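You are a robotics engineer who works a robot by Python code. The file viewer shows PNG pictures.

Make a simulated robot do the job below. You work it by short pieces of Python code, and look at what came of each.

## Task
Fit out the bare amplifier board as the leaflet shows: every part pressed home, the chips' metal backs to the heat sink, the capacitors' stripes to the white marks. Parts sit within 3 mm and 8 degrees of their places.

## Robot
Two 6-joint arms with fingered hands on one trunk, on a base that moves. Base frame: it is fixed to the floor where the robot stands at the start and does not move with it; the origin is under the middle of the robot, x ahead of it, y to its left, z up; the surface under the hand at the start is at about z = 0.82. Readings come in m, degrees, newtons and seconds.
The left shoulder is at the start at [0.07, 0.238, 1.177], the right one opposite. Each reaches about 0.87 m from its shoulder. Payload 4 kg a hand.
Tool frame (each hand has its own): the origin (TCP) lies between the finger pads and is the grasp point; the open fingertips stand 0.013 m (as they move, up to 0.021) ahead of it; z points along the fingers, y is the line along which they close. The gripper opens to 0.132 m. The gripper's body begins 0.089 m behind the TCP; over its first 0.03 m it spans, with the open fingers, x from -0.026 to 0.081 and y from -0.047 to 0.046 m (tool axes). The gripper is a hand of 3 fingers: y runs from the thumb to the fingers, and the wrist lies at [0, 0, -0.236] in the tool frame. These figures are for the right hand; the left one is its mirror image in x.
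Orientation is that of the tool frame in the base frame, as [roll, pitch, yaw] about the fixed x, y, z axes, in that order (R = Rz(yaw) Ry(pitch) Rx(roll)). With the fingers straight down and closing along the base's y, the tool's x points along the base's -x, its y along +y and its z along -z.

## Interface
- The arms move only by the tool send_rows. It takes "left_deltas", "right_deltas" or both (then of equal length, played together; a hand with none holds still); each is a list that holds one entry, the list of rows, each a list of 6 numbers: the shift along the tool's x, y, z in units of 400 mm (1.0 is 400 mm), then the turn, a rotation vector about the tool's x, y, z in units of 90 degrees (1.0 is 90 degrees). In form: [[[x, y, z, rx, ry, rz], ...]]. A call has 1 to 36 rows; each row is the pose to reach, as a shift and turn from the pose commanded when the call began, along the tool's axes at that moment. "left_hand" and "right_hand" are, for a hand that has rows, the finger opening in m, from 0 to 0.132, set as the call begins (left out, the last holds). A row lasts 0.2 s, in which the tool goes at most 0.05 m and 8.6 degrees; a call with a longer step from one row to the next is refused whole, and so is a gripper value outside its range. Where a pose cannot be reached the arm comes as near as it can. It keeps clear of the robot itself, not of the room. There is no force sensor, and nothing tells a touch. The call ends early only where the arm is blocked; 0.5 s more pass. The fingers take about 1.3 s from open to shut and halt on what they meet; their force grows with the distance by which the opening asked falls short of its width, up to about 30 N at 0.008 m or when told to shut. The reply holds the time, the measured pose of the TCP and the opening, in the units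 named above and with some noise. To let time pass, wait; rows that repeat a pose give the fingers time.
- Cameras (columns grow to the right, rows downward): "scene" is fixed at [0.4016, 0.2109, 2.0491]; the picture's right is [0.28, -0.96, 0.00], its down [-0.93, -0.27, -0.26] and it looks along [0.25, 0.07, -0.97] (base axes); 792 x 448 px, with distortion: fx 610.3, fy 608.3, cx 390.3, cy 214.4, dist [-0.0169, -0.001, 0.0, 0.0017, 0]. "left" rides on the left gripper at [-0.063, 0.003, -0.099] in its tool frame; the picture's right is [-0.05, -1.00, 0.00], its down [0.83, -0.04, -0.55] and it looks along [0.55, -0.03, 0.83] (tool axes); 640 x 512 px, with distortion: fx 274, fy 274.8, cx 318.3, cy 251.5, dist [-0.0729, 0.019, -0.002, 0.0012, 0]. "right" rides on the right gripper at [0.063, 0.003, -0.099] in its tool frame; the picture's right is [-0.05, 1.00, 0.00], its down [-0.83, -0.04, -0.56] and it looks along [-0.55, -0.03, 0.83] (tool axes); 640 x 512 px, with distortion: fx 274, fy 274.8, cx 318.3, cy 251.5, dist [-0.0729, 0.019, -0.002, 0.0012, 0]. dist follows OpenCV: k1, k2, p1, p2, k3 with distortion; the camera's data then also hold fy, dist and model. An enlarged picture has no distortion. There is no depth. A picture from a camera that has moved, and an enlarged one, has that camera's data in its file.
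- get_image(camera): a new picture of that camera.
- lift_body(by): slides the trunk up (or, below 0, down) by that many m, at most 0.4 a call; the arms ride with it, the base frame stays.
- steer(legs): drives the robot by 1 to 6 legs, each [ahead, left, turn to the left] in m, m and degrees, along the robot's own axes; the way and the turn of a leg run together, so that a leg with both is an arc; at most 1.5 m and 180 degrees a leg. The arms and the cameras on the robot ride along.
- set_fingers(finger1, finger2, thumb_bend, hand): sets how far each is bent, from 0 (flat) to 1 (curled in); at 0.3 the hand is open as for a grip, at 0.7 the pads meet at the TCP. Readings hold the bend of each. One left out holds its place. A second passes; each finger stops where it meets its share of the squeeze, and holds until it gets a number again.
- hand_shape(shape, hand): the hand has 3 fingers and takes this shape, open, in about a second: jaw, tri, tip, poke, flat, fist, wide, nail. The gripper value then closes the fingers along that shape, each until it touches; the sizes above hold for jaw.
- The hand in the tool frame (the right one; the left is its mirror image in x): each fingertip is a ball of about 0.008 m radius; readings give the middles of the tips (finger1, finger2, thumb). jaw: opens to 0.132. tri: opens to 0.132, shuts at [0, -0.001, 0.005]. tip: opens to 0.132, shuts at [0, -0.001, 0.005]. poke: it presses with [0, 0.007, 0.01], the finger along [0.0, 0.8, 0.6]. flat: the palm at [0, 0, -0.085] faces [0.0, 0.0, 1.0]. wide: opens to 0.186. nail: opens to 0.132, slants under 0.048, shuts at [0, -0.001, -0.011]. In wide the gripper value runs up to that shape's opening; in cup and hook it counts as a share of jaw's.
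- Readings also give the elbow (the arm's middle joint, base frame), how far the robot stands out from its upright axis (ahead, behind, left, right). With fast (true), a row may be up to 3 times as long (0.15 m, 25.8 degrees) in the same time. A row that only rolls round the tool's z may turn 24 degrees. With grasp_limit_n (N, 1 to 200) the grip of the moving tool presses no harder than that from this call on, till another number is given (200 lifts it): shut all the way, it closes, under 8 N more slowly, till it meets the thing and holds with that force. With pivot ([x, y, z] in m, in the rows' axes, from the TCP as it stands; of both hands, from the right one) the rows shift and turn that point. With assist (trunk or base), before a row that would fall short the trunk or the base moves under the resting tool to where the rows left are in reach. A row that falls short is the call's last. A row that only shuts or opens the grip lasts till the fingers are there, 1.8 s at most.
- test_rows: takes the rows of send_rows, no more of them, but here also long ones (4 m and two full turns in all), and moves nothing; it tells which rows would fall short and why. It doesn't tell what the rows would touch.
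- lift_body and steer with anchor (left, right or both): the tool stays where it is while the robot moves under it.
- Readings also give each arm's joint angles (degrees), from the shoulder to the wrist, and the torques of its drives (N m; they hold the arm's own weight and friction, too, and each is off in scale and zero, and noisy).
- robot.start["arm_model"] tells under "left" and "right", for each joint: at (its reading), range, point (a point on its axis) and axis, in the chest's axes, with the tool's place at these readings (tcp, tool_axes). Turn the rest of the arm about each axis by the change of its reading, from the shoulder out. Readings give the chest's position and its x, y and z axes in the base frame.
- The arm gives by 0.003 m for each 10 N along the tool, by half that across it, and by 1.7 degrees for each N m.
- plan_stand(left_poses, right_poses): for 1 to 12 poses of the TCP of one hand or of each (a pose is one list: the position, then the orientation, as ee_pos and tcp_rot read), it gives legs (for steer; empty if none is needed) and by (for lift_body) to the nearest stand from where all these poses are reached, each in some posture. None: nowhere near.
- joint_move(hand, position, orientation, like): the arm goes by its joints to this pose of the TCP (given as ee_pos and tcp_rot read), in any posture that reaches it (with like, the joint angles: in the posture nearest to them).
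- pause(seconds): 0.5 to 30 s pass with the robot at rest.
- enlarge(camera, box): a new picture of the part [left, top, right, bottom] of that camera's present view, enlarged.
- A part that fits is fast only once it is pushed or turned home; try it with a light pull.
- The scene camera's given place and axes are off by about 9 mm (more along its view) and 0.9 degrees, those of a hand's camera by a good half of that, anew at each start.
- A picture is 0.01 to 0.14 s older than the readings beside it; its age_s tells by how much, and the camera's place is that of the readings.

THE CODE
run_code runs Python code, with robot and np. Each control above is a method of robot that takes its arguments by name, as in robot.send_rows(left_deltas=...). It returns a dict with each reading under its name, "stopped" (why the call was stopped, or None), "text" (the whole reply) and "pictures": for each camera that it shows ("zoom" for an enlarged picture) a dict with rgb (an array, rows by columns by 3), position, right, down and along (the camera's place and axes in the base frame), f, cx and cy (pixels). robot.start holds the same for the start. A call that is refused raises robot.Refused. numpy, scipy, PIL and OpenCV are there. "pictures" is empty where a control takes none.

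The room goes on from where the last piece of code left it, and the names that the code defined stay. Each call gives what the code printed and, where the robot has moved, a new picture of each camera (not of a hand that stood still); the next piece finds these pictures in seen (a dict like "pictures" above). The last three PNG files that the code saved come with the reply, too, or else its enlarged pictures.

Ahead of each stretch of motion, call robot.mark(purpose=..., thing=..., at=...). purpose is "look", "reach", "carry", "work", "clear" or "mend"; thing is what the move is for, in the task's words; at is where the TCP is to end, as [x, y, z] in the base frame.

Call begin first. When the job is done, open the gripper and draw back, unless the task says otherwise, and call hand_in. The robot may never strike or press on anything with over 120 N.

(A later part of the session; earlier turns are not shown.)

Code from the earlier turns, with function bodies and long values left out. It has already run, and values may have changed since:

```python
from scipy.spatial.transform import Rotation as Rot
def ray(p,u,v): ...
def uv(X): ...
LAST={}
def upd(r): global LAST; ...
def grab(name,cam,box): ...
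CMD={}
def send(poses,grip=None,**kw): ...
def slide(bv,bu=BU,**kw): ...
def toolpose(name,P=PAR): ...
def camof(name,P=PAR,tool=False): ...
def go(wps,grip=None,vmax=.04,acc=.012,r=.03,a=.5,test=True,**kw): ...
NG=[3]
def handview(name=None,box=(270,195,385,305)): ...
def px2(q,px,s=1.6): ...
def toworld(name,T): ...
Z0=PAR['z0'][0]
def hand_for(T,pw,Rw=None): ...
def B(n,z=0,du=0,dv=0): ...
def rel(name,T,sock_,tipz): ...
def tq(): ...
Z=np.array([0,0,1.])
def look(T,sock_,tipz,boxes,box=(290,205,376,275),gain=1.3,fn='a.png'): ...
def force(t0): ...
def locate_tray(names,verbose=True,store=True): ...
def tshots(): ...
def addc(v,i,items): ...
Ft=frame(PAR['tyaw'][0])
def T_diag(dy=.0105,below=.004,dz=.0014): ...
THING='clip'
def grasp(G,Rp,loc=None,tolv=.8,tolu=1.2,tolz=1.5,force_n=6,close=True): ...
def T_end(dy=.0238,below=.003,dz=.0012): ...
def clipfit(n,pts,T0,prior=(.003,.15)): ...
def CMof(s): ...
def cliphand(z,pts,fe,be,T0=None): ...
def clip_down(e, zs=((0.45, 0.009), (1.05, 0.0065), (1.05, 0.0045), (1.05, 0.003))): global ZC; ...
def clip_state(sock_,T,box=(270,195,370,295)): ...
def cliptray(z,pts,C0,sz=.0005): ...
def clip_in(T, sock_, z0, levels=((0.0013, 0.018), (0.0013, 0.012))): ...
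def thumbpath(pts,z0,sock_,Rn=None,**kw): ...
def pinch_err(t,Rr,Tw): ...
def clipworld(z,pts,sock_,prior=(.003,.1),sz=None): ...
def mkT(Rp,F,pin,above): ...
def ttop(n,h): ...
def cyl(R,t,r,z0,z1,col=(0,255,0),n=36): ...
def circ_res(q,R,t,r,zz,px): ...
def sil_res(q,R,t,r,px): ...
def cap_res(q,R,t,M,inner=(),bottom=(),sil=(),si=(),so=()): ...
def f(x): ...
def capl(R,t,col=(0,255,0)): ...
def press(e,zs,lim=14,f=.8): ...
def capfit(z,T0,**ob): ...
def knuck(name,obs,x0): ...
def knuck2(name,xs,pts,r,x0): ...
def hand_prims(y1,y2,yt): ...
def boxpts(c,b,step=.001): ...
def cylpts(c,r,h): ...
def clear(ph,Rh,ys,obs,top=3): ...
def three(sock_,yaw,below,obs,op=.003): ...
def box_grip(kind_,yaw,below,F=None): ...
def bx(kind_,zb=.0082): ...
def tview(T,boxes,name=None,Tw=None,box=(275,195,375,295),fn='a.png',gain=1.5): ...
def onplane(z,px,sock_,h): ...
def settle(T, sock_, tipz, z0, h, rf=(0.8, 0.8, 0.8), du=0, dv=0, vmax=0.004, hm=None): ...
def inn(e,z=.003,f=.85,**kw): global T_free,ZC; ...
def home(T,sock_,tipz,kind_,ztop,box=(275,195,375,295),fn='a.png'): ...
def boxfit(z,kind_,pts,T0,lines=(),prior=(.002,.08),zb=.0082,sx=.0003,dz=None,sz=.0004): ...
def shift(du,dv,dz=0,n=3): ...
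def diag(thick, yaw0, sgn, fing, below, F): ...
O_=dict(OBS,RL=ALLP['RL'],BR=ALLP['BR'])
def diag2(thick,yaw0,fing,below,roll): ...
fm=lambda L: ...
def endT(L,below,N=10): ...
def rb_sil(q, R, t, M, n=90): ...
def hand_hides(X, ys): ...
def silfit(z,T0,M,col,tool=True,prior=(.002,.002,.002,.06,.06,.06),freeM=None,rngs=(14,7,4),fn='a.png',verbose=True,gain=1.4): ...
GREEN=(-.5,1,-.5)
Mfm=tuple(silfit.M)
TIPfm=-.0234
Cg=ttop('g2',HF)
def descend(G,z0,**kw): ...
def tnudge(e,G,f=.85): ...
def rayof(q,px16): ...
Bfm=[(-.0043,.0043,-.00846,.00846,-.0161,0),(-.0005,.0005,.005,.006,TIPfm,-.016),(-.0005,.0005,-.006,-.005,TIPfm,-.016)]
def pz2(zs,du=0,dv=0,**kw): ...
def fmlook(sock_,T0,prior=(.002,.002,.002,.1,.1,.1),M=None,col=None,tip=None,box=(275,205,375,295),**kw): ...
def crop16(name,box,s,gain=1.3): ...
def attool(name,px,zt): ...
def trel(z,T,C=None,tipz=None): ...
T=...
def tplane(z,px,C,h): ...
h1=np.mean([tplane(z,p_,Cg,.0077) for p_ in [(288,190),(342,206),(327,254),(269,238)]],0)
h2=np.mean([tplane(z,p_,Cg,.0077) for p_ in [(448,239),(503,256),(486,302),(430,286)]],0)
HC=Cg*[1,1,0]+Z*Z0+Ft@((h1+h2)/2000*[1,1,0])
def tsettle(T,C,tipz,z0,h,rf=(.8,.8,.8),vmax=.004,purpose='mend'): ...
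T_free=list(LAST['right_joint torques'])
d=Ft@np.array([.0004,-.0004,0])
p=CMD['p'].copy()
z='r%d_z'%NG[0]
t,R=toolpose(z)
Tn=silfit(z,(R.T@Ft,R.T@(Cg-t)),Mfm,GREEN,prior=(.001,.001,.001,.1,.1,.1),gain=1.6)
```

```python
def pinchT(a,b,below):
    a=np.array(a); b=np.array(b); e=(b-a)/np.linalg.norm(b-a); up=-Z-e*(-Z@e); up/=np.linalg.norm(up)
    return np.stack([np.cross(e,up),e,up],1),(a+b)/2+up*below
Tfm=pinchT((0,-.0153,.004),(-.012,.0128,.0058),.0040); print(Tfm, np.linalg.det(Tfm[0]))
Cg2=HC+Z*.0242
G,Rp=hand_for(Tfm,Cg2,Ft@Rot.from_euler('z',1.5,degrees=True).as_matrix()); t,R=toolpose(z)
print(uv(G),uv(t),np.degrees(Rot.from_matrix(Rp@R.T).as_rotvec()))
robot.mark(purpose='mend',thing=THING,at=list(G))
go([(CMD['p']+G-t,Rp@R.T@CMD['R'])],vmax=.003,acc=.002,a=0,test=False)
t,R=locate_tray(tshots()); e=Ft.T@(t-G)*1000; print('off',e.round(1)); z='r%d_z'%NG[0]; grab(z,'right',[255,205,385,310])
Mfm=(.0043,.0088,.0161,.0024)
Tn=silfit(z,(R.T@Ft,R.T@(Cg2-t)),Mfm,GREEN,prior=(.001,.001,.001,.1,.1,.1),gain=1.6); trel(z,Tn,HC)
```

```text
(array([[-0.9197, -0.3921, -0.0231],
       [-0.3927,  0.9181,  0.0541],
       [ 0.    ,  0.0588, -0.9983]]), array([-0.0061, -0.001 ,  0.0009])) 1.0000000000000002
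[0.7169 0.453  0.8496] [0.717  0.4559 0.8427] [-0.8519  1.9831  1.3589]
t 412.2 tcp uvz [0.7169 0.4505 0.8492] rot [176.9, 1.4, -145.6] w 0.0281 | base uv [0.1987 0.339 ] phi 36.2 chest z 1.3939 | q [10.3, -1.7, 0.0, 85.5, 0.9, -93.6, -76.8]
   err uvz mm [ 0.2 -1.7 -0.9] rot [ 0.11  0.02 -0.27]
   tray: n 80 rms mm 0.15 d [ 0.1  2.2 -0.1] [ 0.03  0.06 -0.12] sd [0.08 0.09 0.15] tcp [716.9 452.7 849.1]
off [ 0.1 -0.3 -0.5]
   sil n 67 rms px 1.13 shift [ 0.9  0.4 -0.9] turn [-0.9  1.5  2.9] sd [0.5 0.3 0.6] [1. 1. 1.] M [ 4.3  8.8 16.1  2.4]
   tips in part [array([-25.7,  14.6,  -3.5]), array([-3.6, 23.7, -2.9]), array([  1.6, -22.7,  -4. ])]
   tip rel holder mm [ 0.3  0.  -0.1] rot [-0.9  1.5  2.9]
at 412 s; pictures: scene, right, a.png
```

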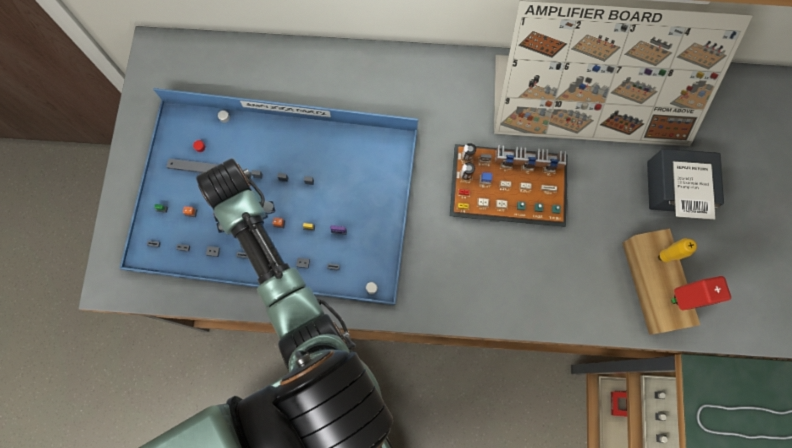

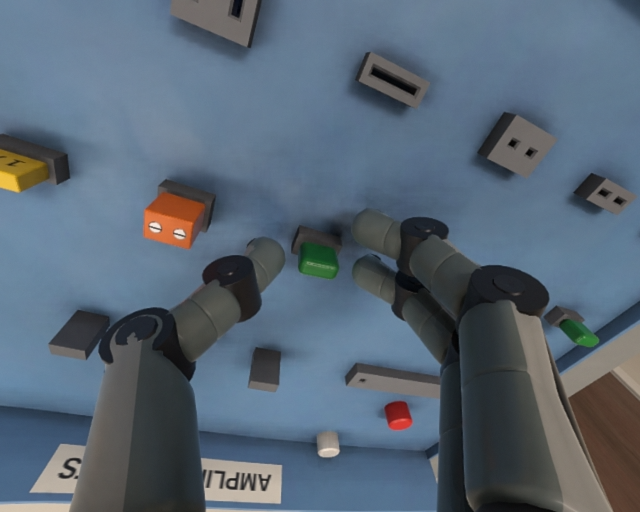

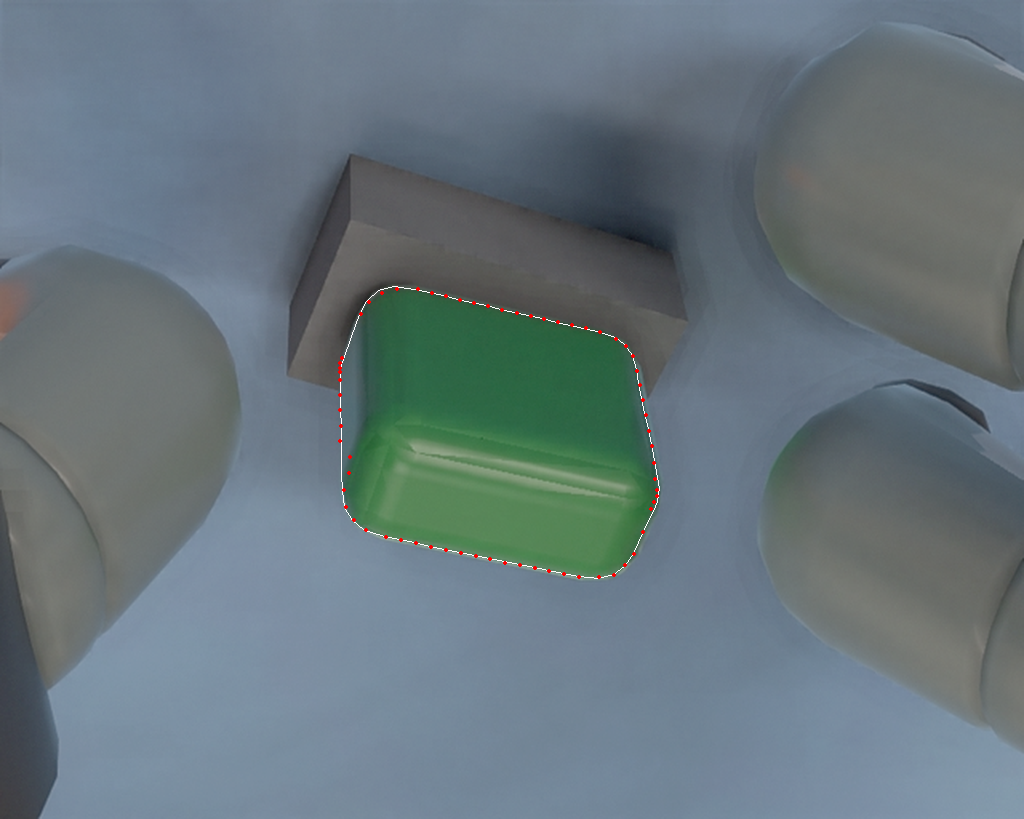

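```python
r=upd(robot.set_fingers(finger2=.708,thumb_bend=.676,hand='right')); print(r['right_bend'],r['right_gripper_width']); tq()
def tlook(T0,C,M=None,col=None,tip=None,prior=(.0015,.0015,.0015,.12,.12,.12),box=(255,205,385,310),**kw):
    locate_tray(tshots()); z='r%d_z'%NG[0]; grab(z,'right',list(box))
    Tn=silfit(z,T0,M or Mfm,GREEN if col is None else col,prior=prior,rngs=(20,14,7,4),gain=1.6,**kw); e,rv=trel(z,Tn,C,tip); return Tn,e,z
Tn,e,z=tlook(Tn,HC)
```

```text
[0.62, 0.65, 0.67] 0.0232
   torques [8.7, -1.3, -0.29, 5.53, -0.08, -0.05, 0.07] tips [[0.0116, 0.0221, 0.0052], [-0.0123, 0.0145, 0.0071], [-0.0004, -0.0139, 0.004]]
   tray: n 79 rms mm 0.15 d [-0.   2.3 -0.1] [ 0.04  0.11 -0.12] sd [0.09 0.08 0.15] tcp [716.8 453.1 849.5]
   sil n 38 rms px 0.73 shift [-0.1  1.1 -0.2] turn [-2.5  0.4 -2.7] sd [0.9 0.8 1. ] [3.1 1.5 2.3] M [ 4.3  8.8 16.1  2.4]
   tips in part [array([-26.2,  12.4,  -2.9]), array([-1.2, 15.4, -3.7]), array([ -0.5, -15.5,  -4.3])]
   tip rel holder mm [-0.   0.5  0.2] rot [-3.5  1.6  0.3]
at 413 s; pictures: scene, right, a.png
```

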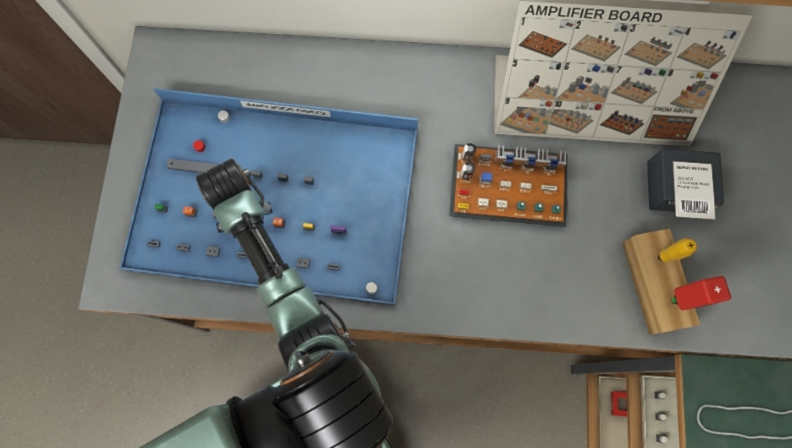

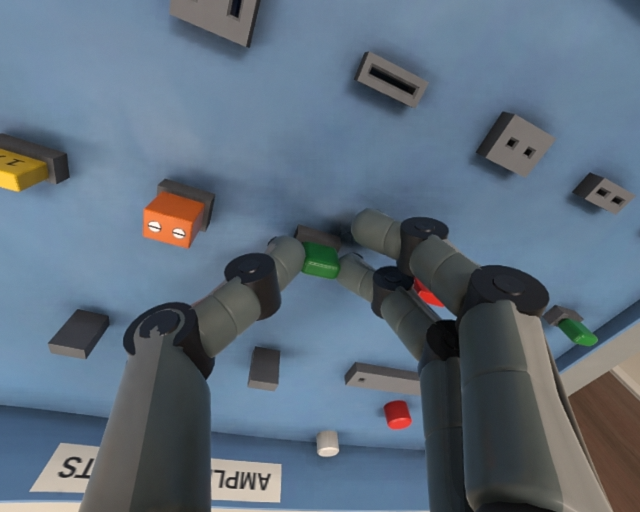

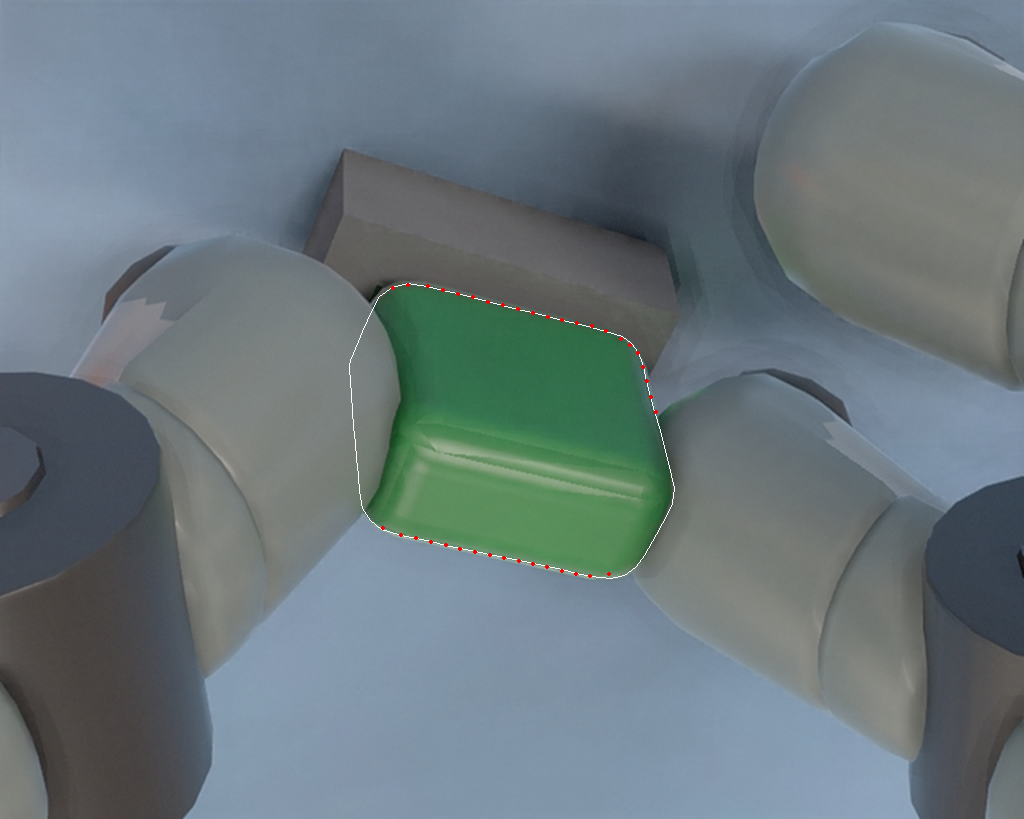

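```python
T_free=list(LAST['right_joint torques']); p=CMD['p'].copy(); R=CMD['R']; Tb=Tn; t0,_=toolpose(z); d=Ft@np.array([0,-.0008,0])
robot.mark(purpose='mend',thing=THING,at=list(p+d-Z*.004))
send([(p+d*min(1,(k+1)/2)-Z*h/1000,R) for k,h in enumerate([1,2,3,4])]); force(T_free); tq(); print(LAST['right_bend'])
Tn,e,z=tlook(Tn,HC); t1,_=toolpose(z); print('hand moved',(Ft.T@(t1-t0)*1000).round(1),'part in hand',((Tn[1]-Tb[1])*1000).round(1))
```

```text
t 414.7 tcp uvz [0.717  0.4504 0.8476] rot [176.8, 1.7, -145.6] w 0.0224 | base uv [0.1987 0.339 ] phi 36.2 chest z 1.3942 | q [10.3, -1.7, 0.0, 85.3, 1.0, -93.1, -76.8]
   err uvz mm [ 0.3 -0.9  1.5] rot [ 0.32 -0.21 -0.27]
   hand pushes with uvz N [-0.6  1.  -4.6]
   torques [6.68, -2.18, -0.2, 4.15, 0.06, -0.05, 0.08] tips [[0.0116, 0.0221, 0.0052], [-0.0123, 0.0145, 0.0071], [-0.0004, -0.0139, 0.004]]
[0.62, 0.65, 0.67]
   tray: n 74 rms mm 0.13 d [-0.1  1.8  0.3] [-0.02  0.07 -0.12] sd [0.08 0.09 0.16] tcp [716.9 452.3 847.9]
   sil n 37 rms px 0.77 shift [0.5 1.1 0.8] turn [-0.4  1.1 -1.9] sd [1.3 0.6 1.4] [2.  2.  1.5] M [ 4.3  8.8 16.1  2.4]
   tips in part [array([-27. ,  10.5,  -4.2]), array([-2.1, 14.3, -4.4]), array([ -0.3, -16.6,  -5.2])]
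   tip rel holder mm [ 0.1  0.8 -0.7] rot [-3.7  2.6 -1.6]
hand moved [ 0.1 -0.8 -1.7] part in hand [-0.9  0.9 -0.7]
at 415 s; pictures: scene, a.png
```

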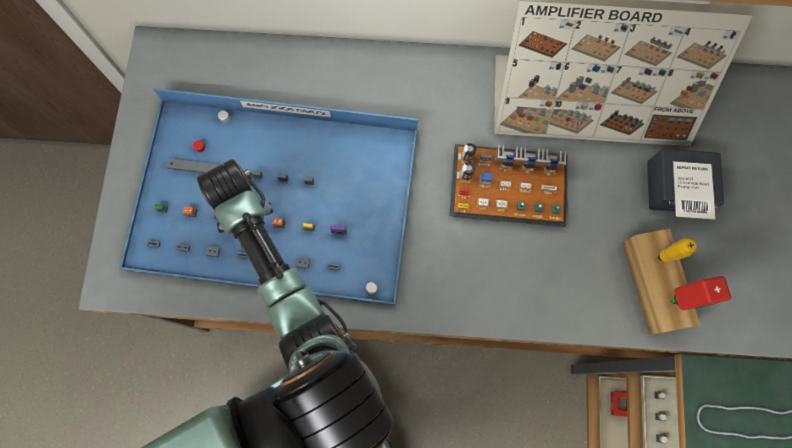

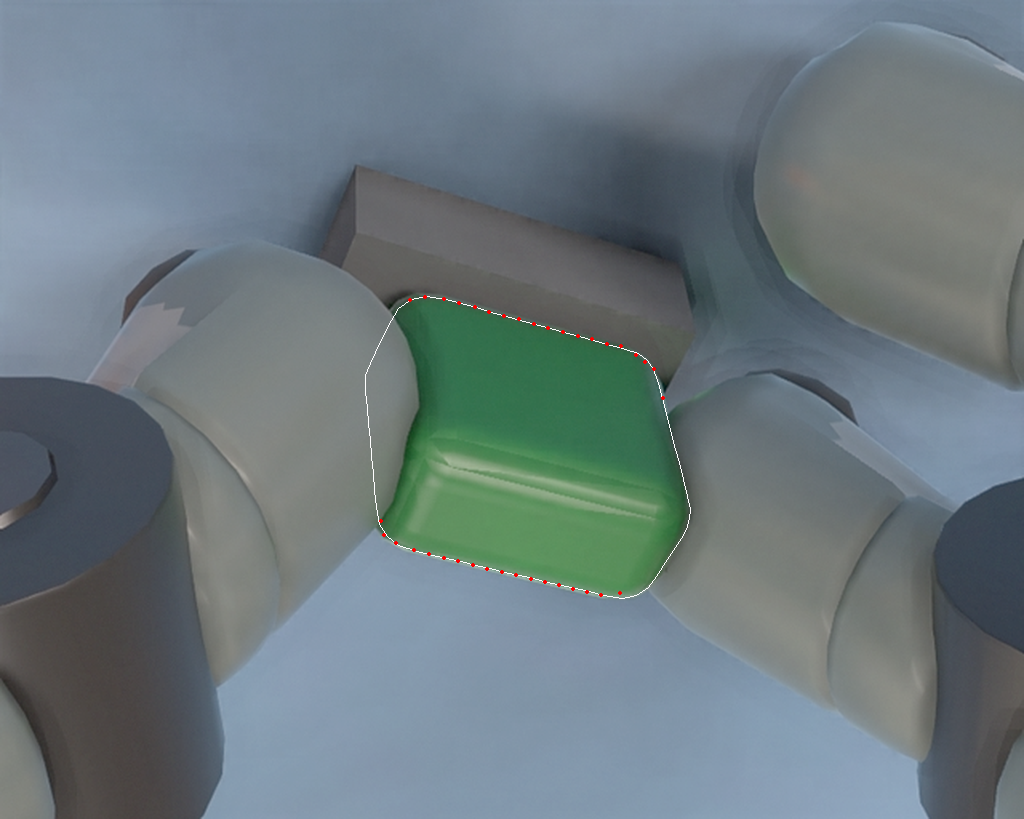

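```python
p=CMD['p'].copy(); R=CMD['R']; robot.mark(purpose='carry',thing=THING,at=list(p*[1,1,0]+Z*.925))
d=Ft@np.array([0,-.0006,0])
go([(p+d+Z*.006,R),((p+d)*[1,1,0]+Z*.925,R)],vmax=.018,acc=.003,a=0,r=.002,test=False); tq(); print(LAST['right_bend'])
z=handview(box=(265,205,395,310)); T=silfit(z,Tn,Mfm,GREEN,prior=(.0015,.0015,.0015,.15,.15,.15),rngs=(20,14,7,4),gain=1.8); print(T)
```

```text
t 417.0 tcp uvz [0.7166 0.4493 0.9238] rot [177.1, 1.7, -145.6] w 0.0218 | base uv [0.1987 0.339 ] phi 36.2 chest z 1.3937 | q [11.6, -1.9, 0.0, 97.5, 0.8, -106.8, -76.5]
   err uvz mm [-0.  -1.5 -1.2] rot [ 0.05 -0.33 -0.28]
   torques [9.32, -1.6, -0.26, 5.4, -0.07, -0.12, 0.08] tips [[0.0116, 0.0221, 0.0052], [-0.0115, 0.0147, 0.0076], [0.0, -0.0128, 0.0043]]
[0.62, 0.65, 0.67]
   sil n 37 rms px 0.88 shift [-0.4  0.4 -0.7] turn [-3.7 -0.3  0. ] sd [1.3 0.7 1.3] [2.4 1.9 1.7] M [ 4.3  8.8 16.1  2.4]
   tips in part [array([-26.6,  10.3,  -2.7]), array([-2.5, 14. , -3.4]), array([ -0.8, -15.8,  -5.8])]
(array([[-0.8966, -0.426 , -0.121 ],
       [-0.441 ,  0.8841,  0.1545],
       [ 0.0411,  0.1919, -0.9806]]), array([-0.0082,  0.0017,  0.0017]))
at 417 s; pictures: scene, right, a.png
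```

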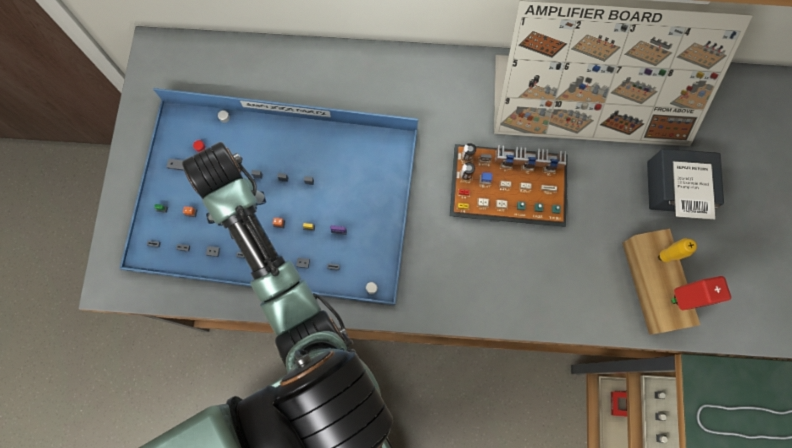

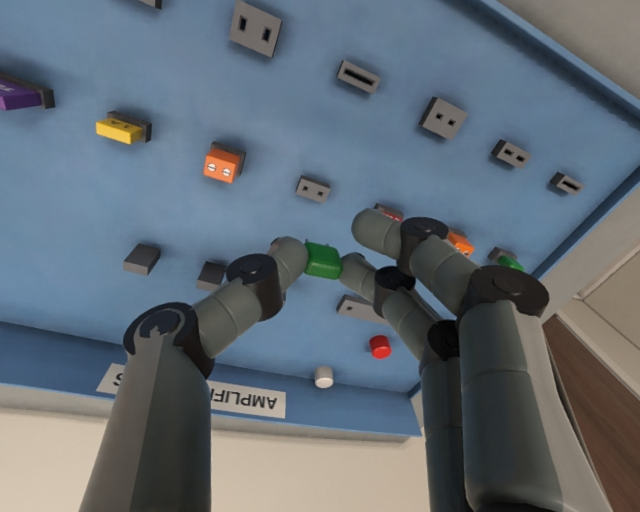

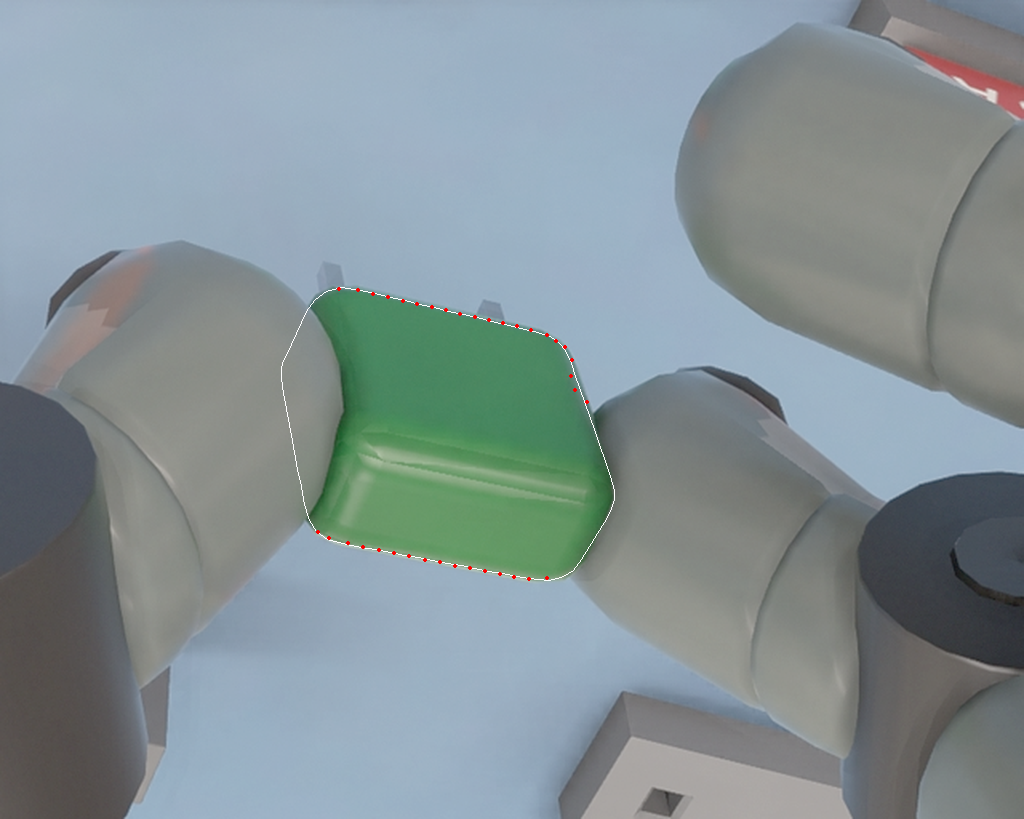

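```python
T=silfit(z,T,Mfm,GREEN,prior=(.001,.001,.001,.1,.1,.1),pts=[((0,-.0055,TIPfm),(330,270)),((0,.0055,TIPfm),(489,307))],fn='b.png'); print(T)
ys=[x[1] for x in LAST['right_fingertips']]
ph,Rh=hand_for(T,B('FM1',.0245)); print(clear(ph,Rh,ys,O_,top=4), Rot.from_matrix(Rh).as_euler('xyz',degrees=True))
ph,Rh=hand_for(T,B('FM1',.008+.013-TIPfm))
robot.mark(purpose='carry',thing=THING,at=list(ph)); slide(.2)
top=ph.copy(); top[2]=.925
go([(top,Rh),(ph,Rh)],vmax=.04,acc=.007,r=.02,a=0); tq(); print(LAST['right_bend'])
Bfm=[(-.0043,.0043,-.0088,.0088,-.0161,0),(-.0006,.0006,.0049,.0061,TIPfm,-.016),(-.0006,.0006,-.0061,-.0049,TIPfm,-.016)]
e,rv,z=look(T,'FM1',TIPfm,Bfm,box=(275,195,385,285),fn='b.png')
Tn=silfit(z,T,Mfm,GREEN,prior=(.0007,.001,.0007,.1,.1,.1),gain=1.8); rel(z,Tn,'FM1',TIPfm)
```

```text
sil n 37 rms px 1.42 shift [-1.2 -1.5  1.1] turn [ 4.4 -2.7  2.8] sd [0.7 0.6 0.7] [1.2 0.7 1.2] M [ 4.3  8.8 16.1  2.4]
   tips in part [array([-25. ,  12.7,  -3.5]), array([-0.8, 15.2, -5.6]), array([ -0.6, -14.8,  -5.7])]
(array([[-0.9202, -0.3886, -0.0474],
       [-0.3915,  0.9143,  0.1043],
       [ 0.0028,  0.1146, -0.9934]]), array([-0.0066,  0.0011,  0.0003]))
[(np.float64(4.0), 'RL', 'f2 tip'), (np.float64(17.6), 'C2', 'th pip'), (np.float64(25.6), 'IC2', 'th dip'), (np.float64(26.2), 'sink', 'th pip')] [ 174.0044    2.715  -145.7313]
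t 419.0 tcp uvz [0.7158 0.3106 0.924 ] rot [177.1, 1.4, -145.7] w 0.0218 | base uv [0.1993 0.2006] phi 35.8 chest z 1.3936 | q [11.7, -1.9, 0.0, 97.4, 0.8, -106.8, -76.5]
t 423.4 tcp uvz [ 0.8416 -0.0685  0.8827] rot [174.0, 3.1, -145.8] w 0.0216 | base uv [0.1993 0.2008] phi 35.8 chest z 1.3933 | q [-12.0, 60.5, 0.0, 74.0, 71.1, -67.9, -94.1]
   err uvz mm [-1.   0.4  1.7] rot [ 0.15 -0.35 -0.07]
   torques [4.83, 12.52, -0.46, 2.1, -0.04, -0.14, 0.09] tips [[0.0116, 0.0221, 0.0052], [-0.0115, 0.0147, 0.0076], [0.0, -0.0128, 0.0043]]
[0.62, 0.65, 0.67]
   located: n 174 rms mm 0.09 d [-0.5  1.2 -1.5] [-0.2  -0.04 -0.13] sd [0.05 0.06 0.05] tcp [841.1 -67.4 881.2]
   tip rel socket mm [-1.4  1.5 21.2] rot [-0.1 -0.4 -0.2]
   view r191_z
   sil n 43 rms px 0.59 shift [-0.   0.8 -0. ] turn [-3.4  1.  -1.7] sd [0.5 0.5 0.5] [1.9 0.8 1.4] M [ 4.3  8.8 16.1  2.4]
   tips in part [array([-25.2,  11.4,  -3.2]), array([-1.1, 14.7, -4.7]), array([ -0. , -15.2,  -6.6])]
   tip rel socket mm [-1.9  0.9 21.2] rot [-3.5  0.7 -1.9]
at 423 s; pictures: scene, right, left, b.png, a.png
```

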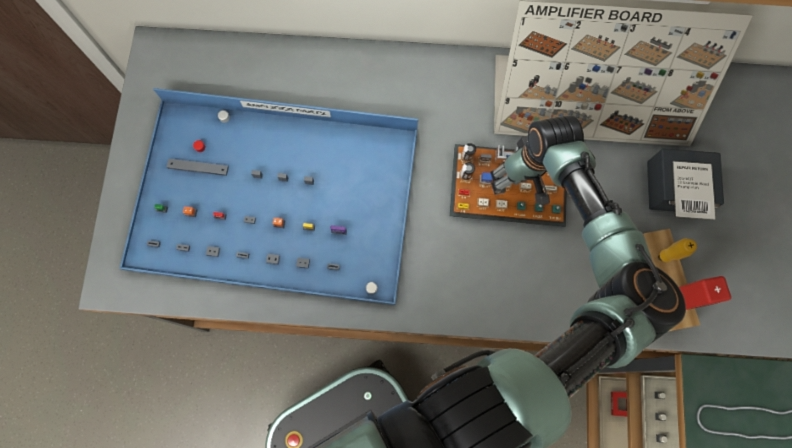

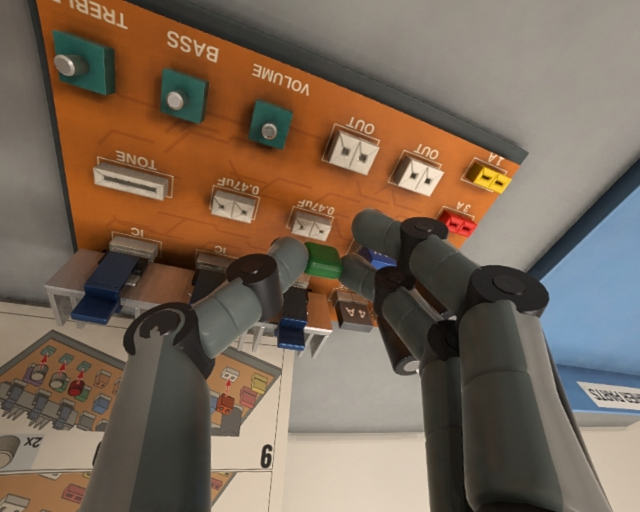

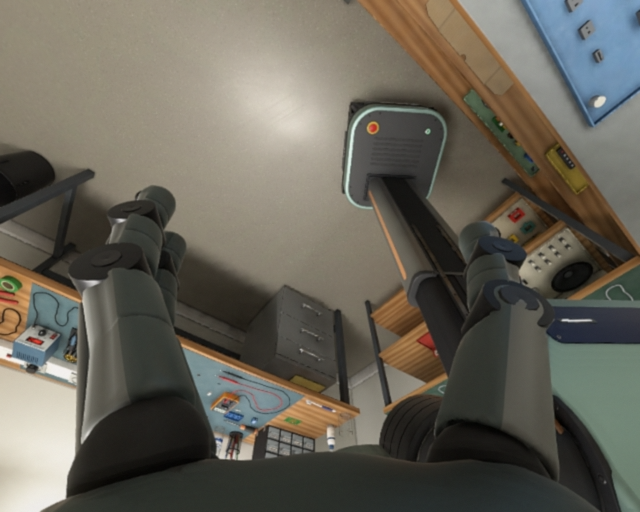

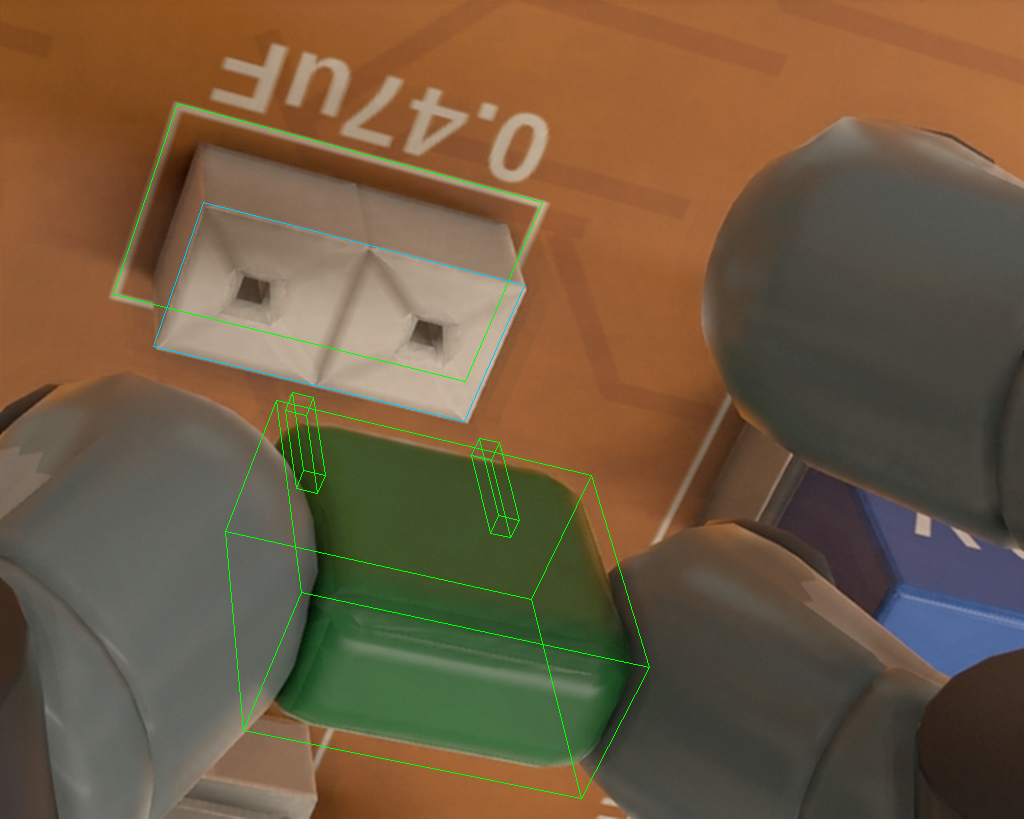

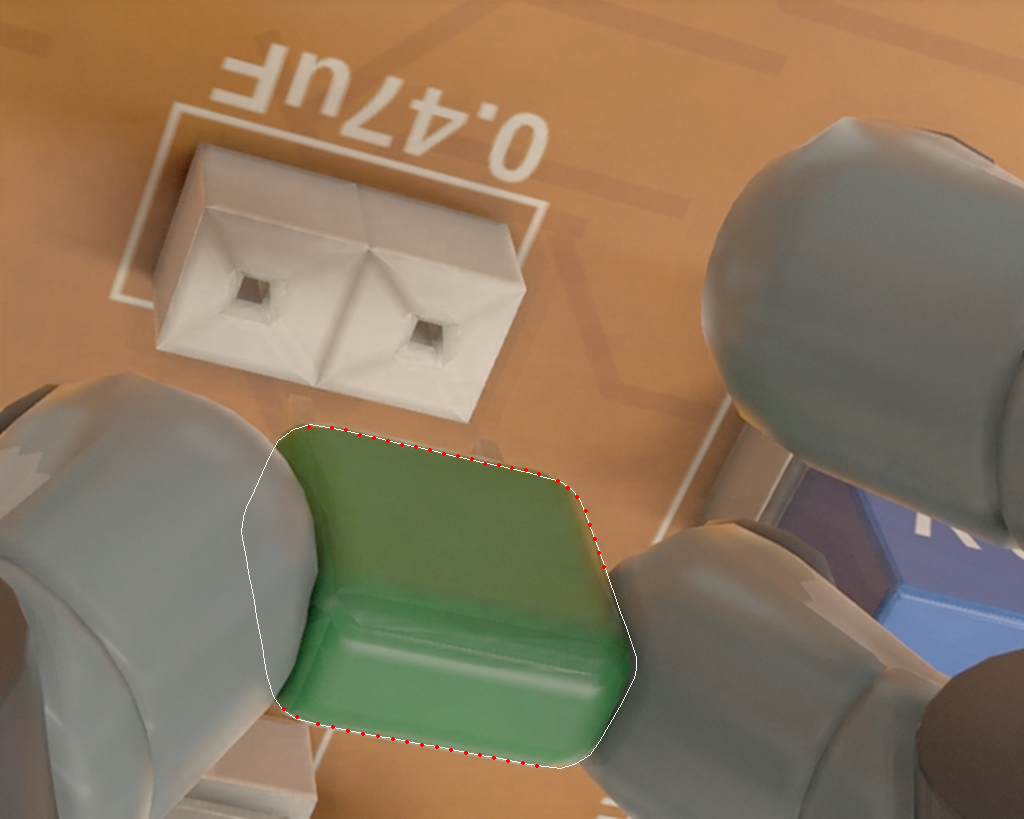

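```python
Mfm=(.0043,.0086,.0161,.0024)
T=silfit(z,T,Mfm,GREEN,prior=(.0007,.001,.0007,.1,.1,.1),pts=[((0,-.0055,TIPfm),(299,402)),((0,.0055,TIPfm),(486,446))],gain=1.8); rel(z,T,'FM1',TIPfm)
settle(T,'FM1',TIPfm,z,.0095,rf=(.8,.6,.6))
e,rv,z=look(T,'FM1',TIPfm,Bfm,box=(275,195,385,285),fn='b.png',gain=1.8)
```

```text
sil n 40 rms px 0.83 shift [-0.7  0.2  0.7] turn [-1.1 -0.2 -0.1] sd [0.5 0.4 0.6] [0.7 0.5 0.8] M [ 4.3  8.6 16.1  2.4]
   tips in part [array([-24.3,  12.6,  -3.9]), array([-0.2, 15.2, -6. ]), array([  0.1, -14.8,  -6.7])]
   tip rel socket mm [-2.   1.2 21.9] rot [-1.1 -0.6 -0.3]
t 424.9 tcp uvz [ 0.8445 -0.0692  0.8669] rot [172.9, 2.9, -145.5] w 0.0215 | base uv [0.1993 0.2008] phi 35.8 chest z 1.3933 | q [-8.5, 57.5, 0.0, 69.2, 69.9, -68.9, -98.5]
   err uvz mm [-0.3  1.3 -1.7] rot [ 0.17 -0.08  0.09]
   located: n 138 rms mm 0.09 d [-0.5  0.1  0.7] [ 0.05 -0.13 -0.17] sd [0.05 0.06 0.05] tcp [844.  -69.1 867.6]
   tip rel socket mm [ 0.7 -0.1  8.3] rot [ 0.  -0.1 -0. ]
   view r192_z
at 425 s; pictures: scene, right, a.png, b.png
```

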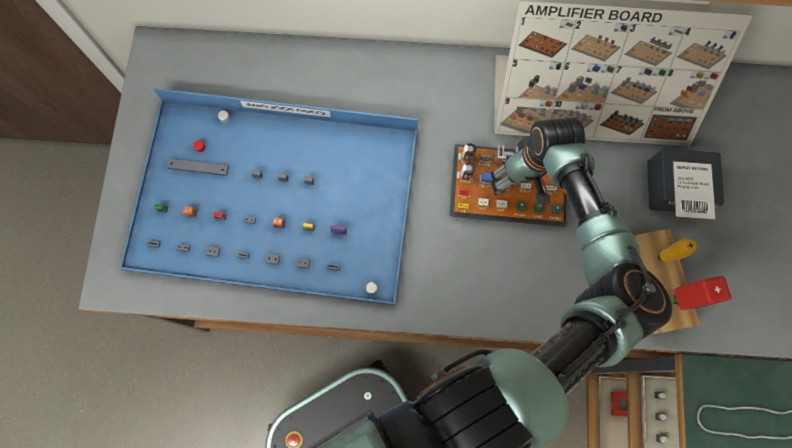

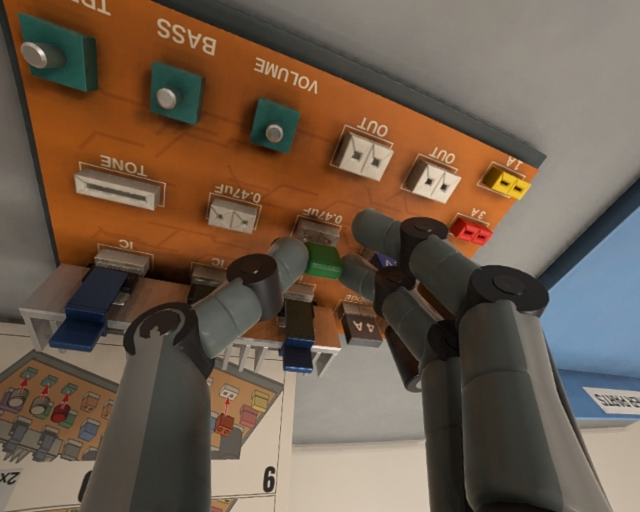

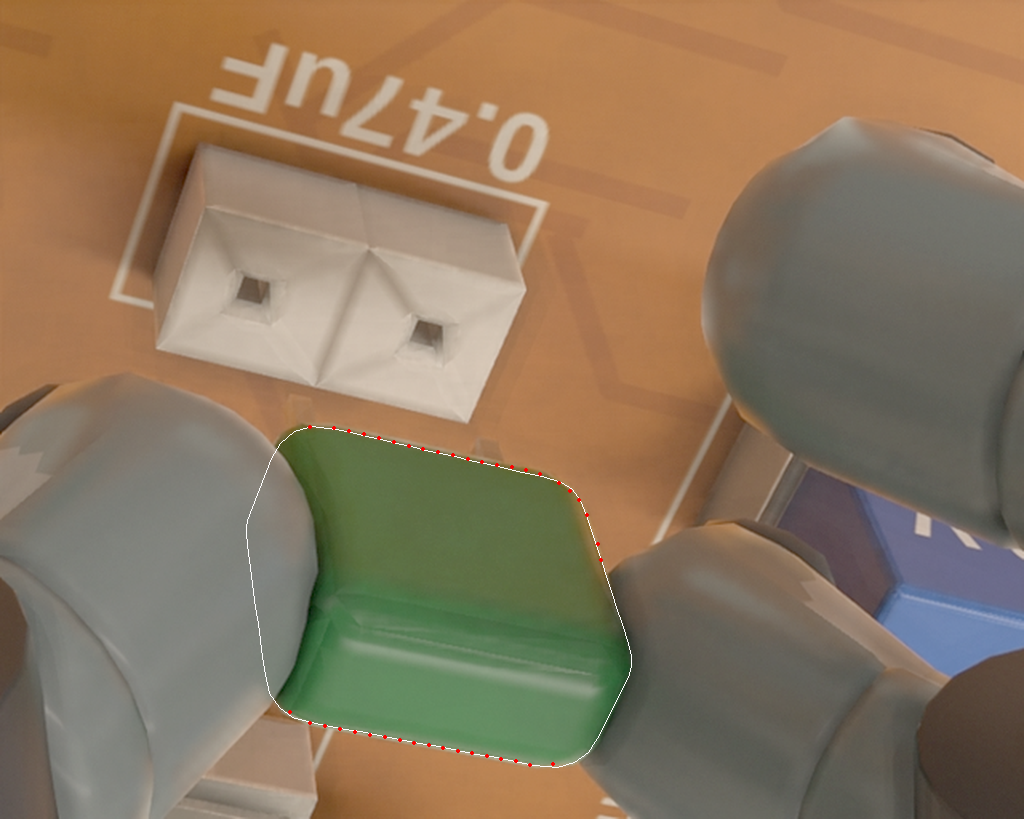

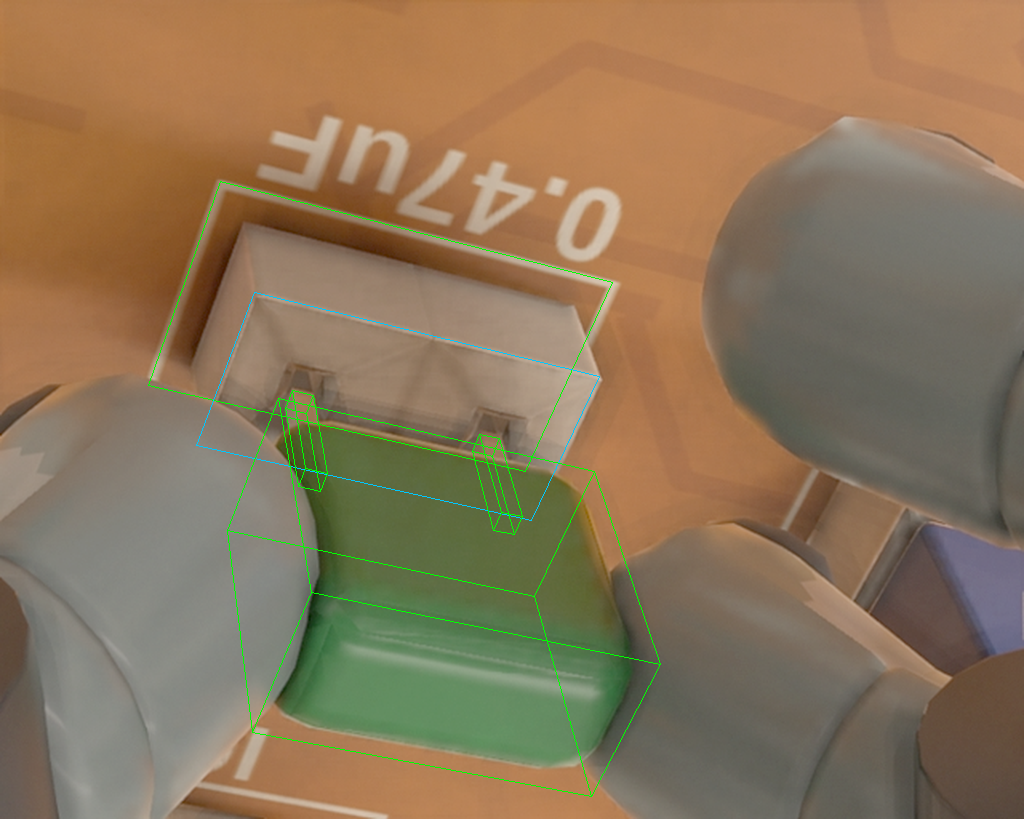

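```python
inn(e,.003,f=.9); tq()
Tn,e,z=fmlook('FM1',T,prior=(.001,.001,.001,.1,.1,.1),box=(275,195,385,285),gain=1.8); rel(z,T,'FM1',TIPfm)
```

```text
t 426.4 tcp uvz [ 0.8425 -0.0699  0.8642] rot [172.7, 3.0, -145.4] w 0.0211 | base uv [0.1993 0.2008] phi 35.8 chest z 1.3927 | q [-8.3, 56.9, 0.0, 68.7, 69.6, -68.6, -99.0]
   err uvz mm [-1.6  0.5  0.8] rot [ 0.4 -0.1  0.2]
   hand pushes with uvz N [ 0.3 -0.  -5. ]
   torques [3.15, 11.2, -0.43, 1.3, -0.11, -0.07, 0.01] tips [[0.0116, 0.0221, 0.0052], [-0.0115, 0.0147, 0.0076], [0.0003, -0.0136, 0.0029]]
   located: n 133 rms mm 0.09 d [ 0.1  0.9 -0.1] [-0.09 -0.23 -0.26] sd [0.04 0.05 0.05] tcp [842.6 -69.1 864.1]
   sil n 43 rms px 0.57 shift [0.2 1.3 0.4] turn [-2.6 -2.1 -0.7] sd [0.8 0.4 0.9] [1.5 1.2 1. ] M [ 4.3  8.6 16.1  2.4]
   tips in part [array([-24.8,  11.1,  -2.9]), array([-0.8, 14.1, -5.7]), array([ -0.1, -16.9,  -6.6])]
   tip rel socket mm [0.4 0.3 5.3] rot [-2.5 -2.3 -0.7]
   top [-0.5  1.3 28.6] r193_z
   tip rel socket mm [-0.6  0.   4.8] rot [ 0.1 -0.2  0. ]
at 426 s; pictures: scene, right, a.png
```

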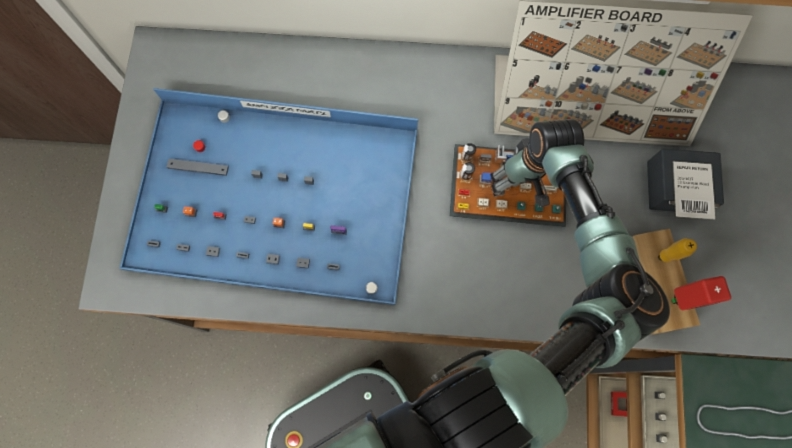

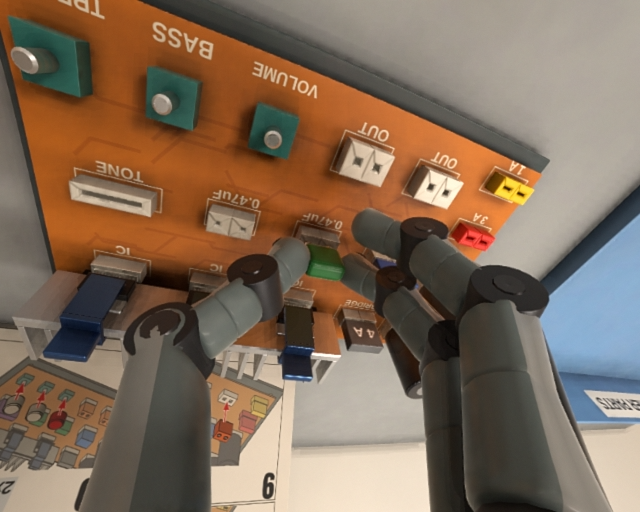

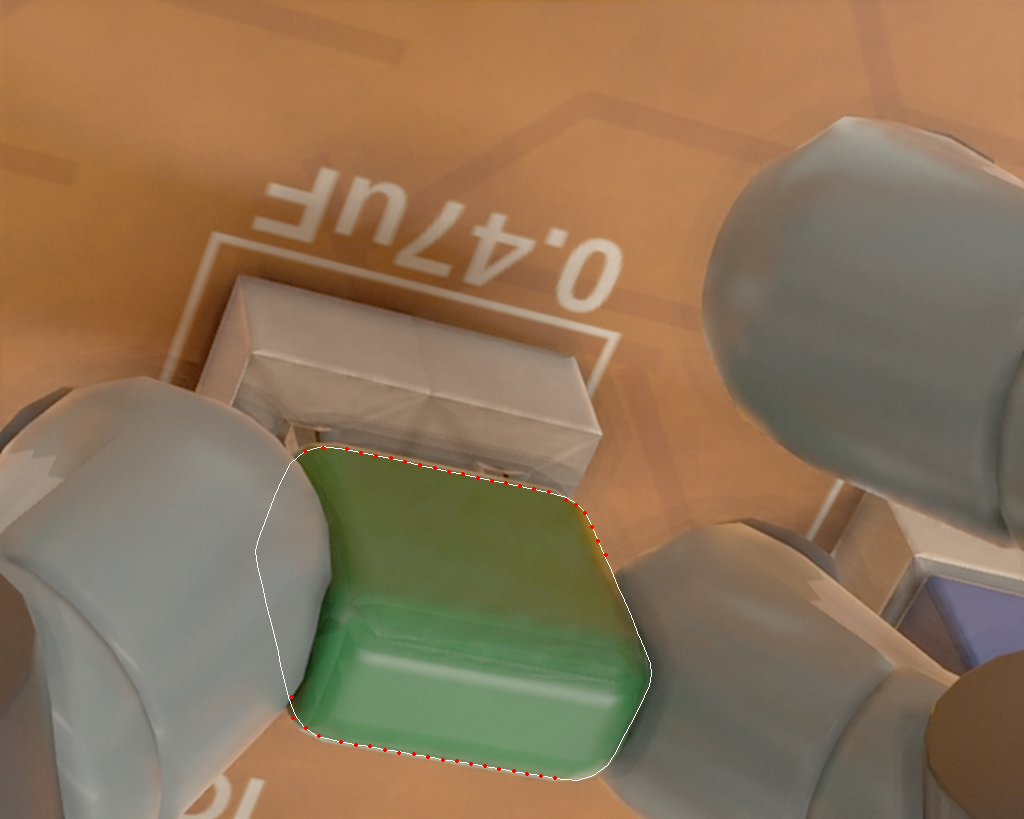

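```python
pz2([2.5,1.2,-.4,-2,-3.6,-5],du=.5,dv=-.8); tq()
Tn,e,z=fmlook('FM1',Tn,prior=(.001,.001,.003,.1,.1,.1),box=(275,195,385,285),gain=1.8); rel(z,T,'FM1',TIPfm)
```

```text
t 427.8 tcp uvz [ 0.8441 -0.0701  0.858 ] rot [172.8, 3.0, -145.4] w 0.0203 | base uv [0.1993 0.2008] phi 35.8 chest z 1.3935 | q [-6.9, 55.6, 0.0, 66.9, 68.3, -68.8, -100.2]
   err uvz mm [-0.5  1.1  2.6] rot [ 0.31 -0.14  0.19]
   hand pushes with uvz N [ 0.6  0.5 -6.4]
   torques [2.72, 10.67, -0.44, 1.5, -0.08, 0.07, 0.05] tips [[0.0116, 0.0221, 0.0052], [-0.0121, 0.0165, 0.0081], [0.0001, -0.0125, 0.0023]]
   located: n 130 rms mm 0.09 d [0.2 0.5 0.3] [-0.02 -0.26 -0.22] sd [0.04 0.05 0.05] tcp [844.3 -69.5 858.3]
   sil n 44 rms px 1.05 shift [-0.3  0.6  1.9] turn [-0.8  3.6 -0.3] sd [1.1 0.7 1.3] [1.8 1.8 1.2] M [ 4.3  8.6 16.1  2.4]
   tips in part [array([-24.2,  10.5,  -6.1]), array([-0.3, 15.6, -7.5]), array([  0.5, -16.4,  -7.9])]
   tip rel socket mm [0.3 0.1 1.3] rot [-3.3  1.3 -1.1]
   top [ 0.8  1.5 24.7] r194_z
   tip rel socket mm [ 1.1 -0.4 -1. ] rot [ 0.1 -0.2  0. ]
at 428 s; pictures: scene, right, a.png
```

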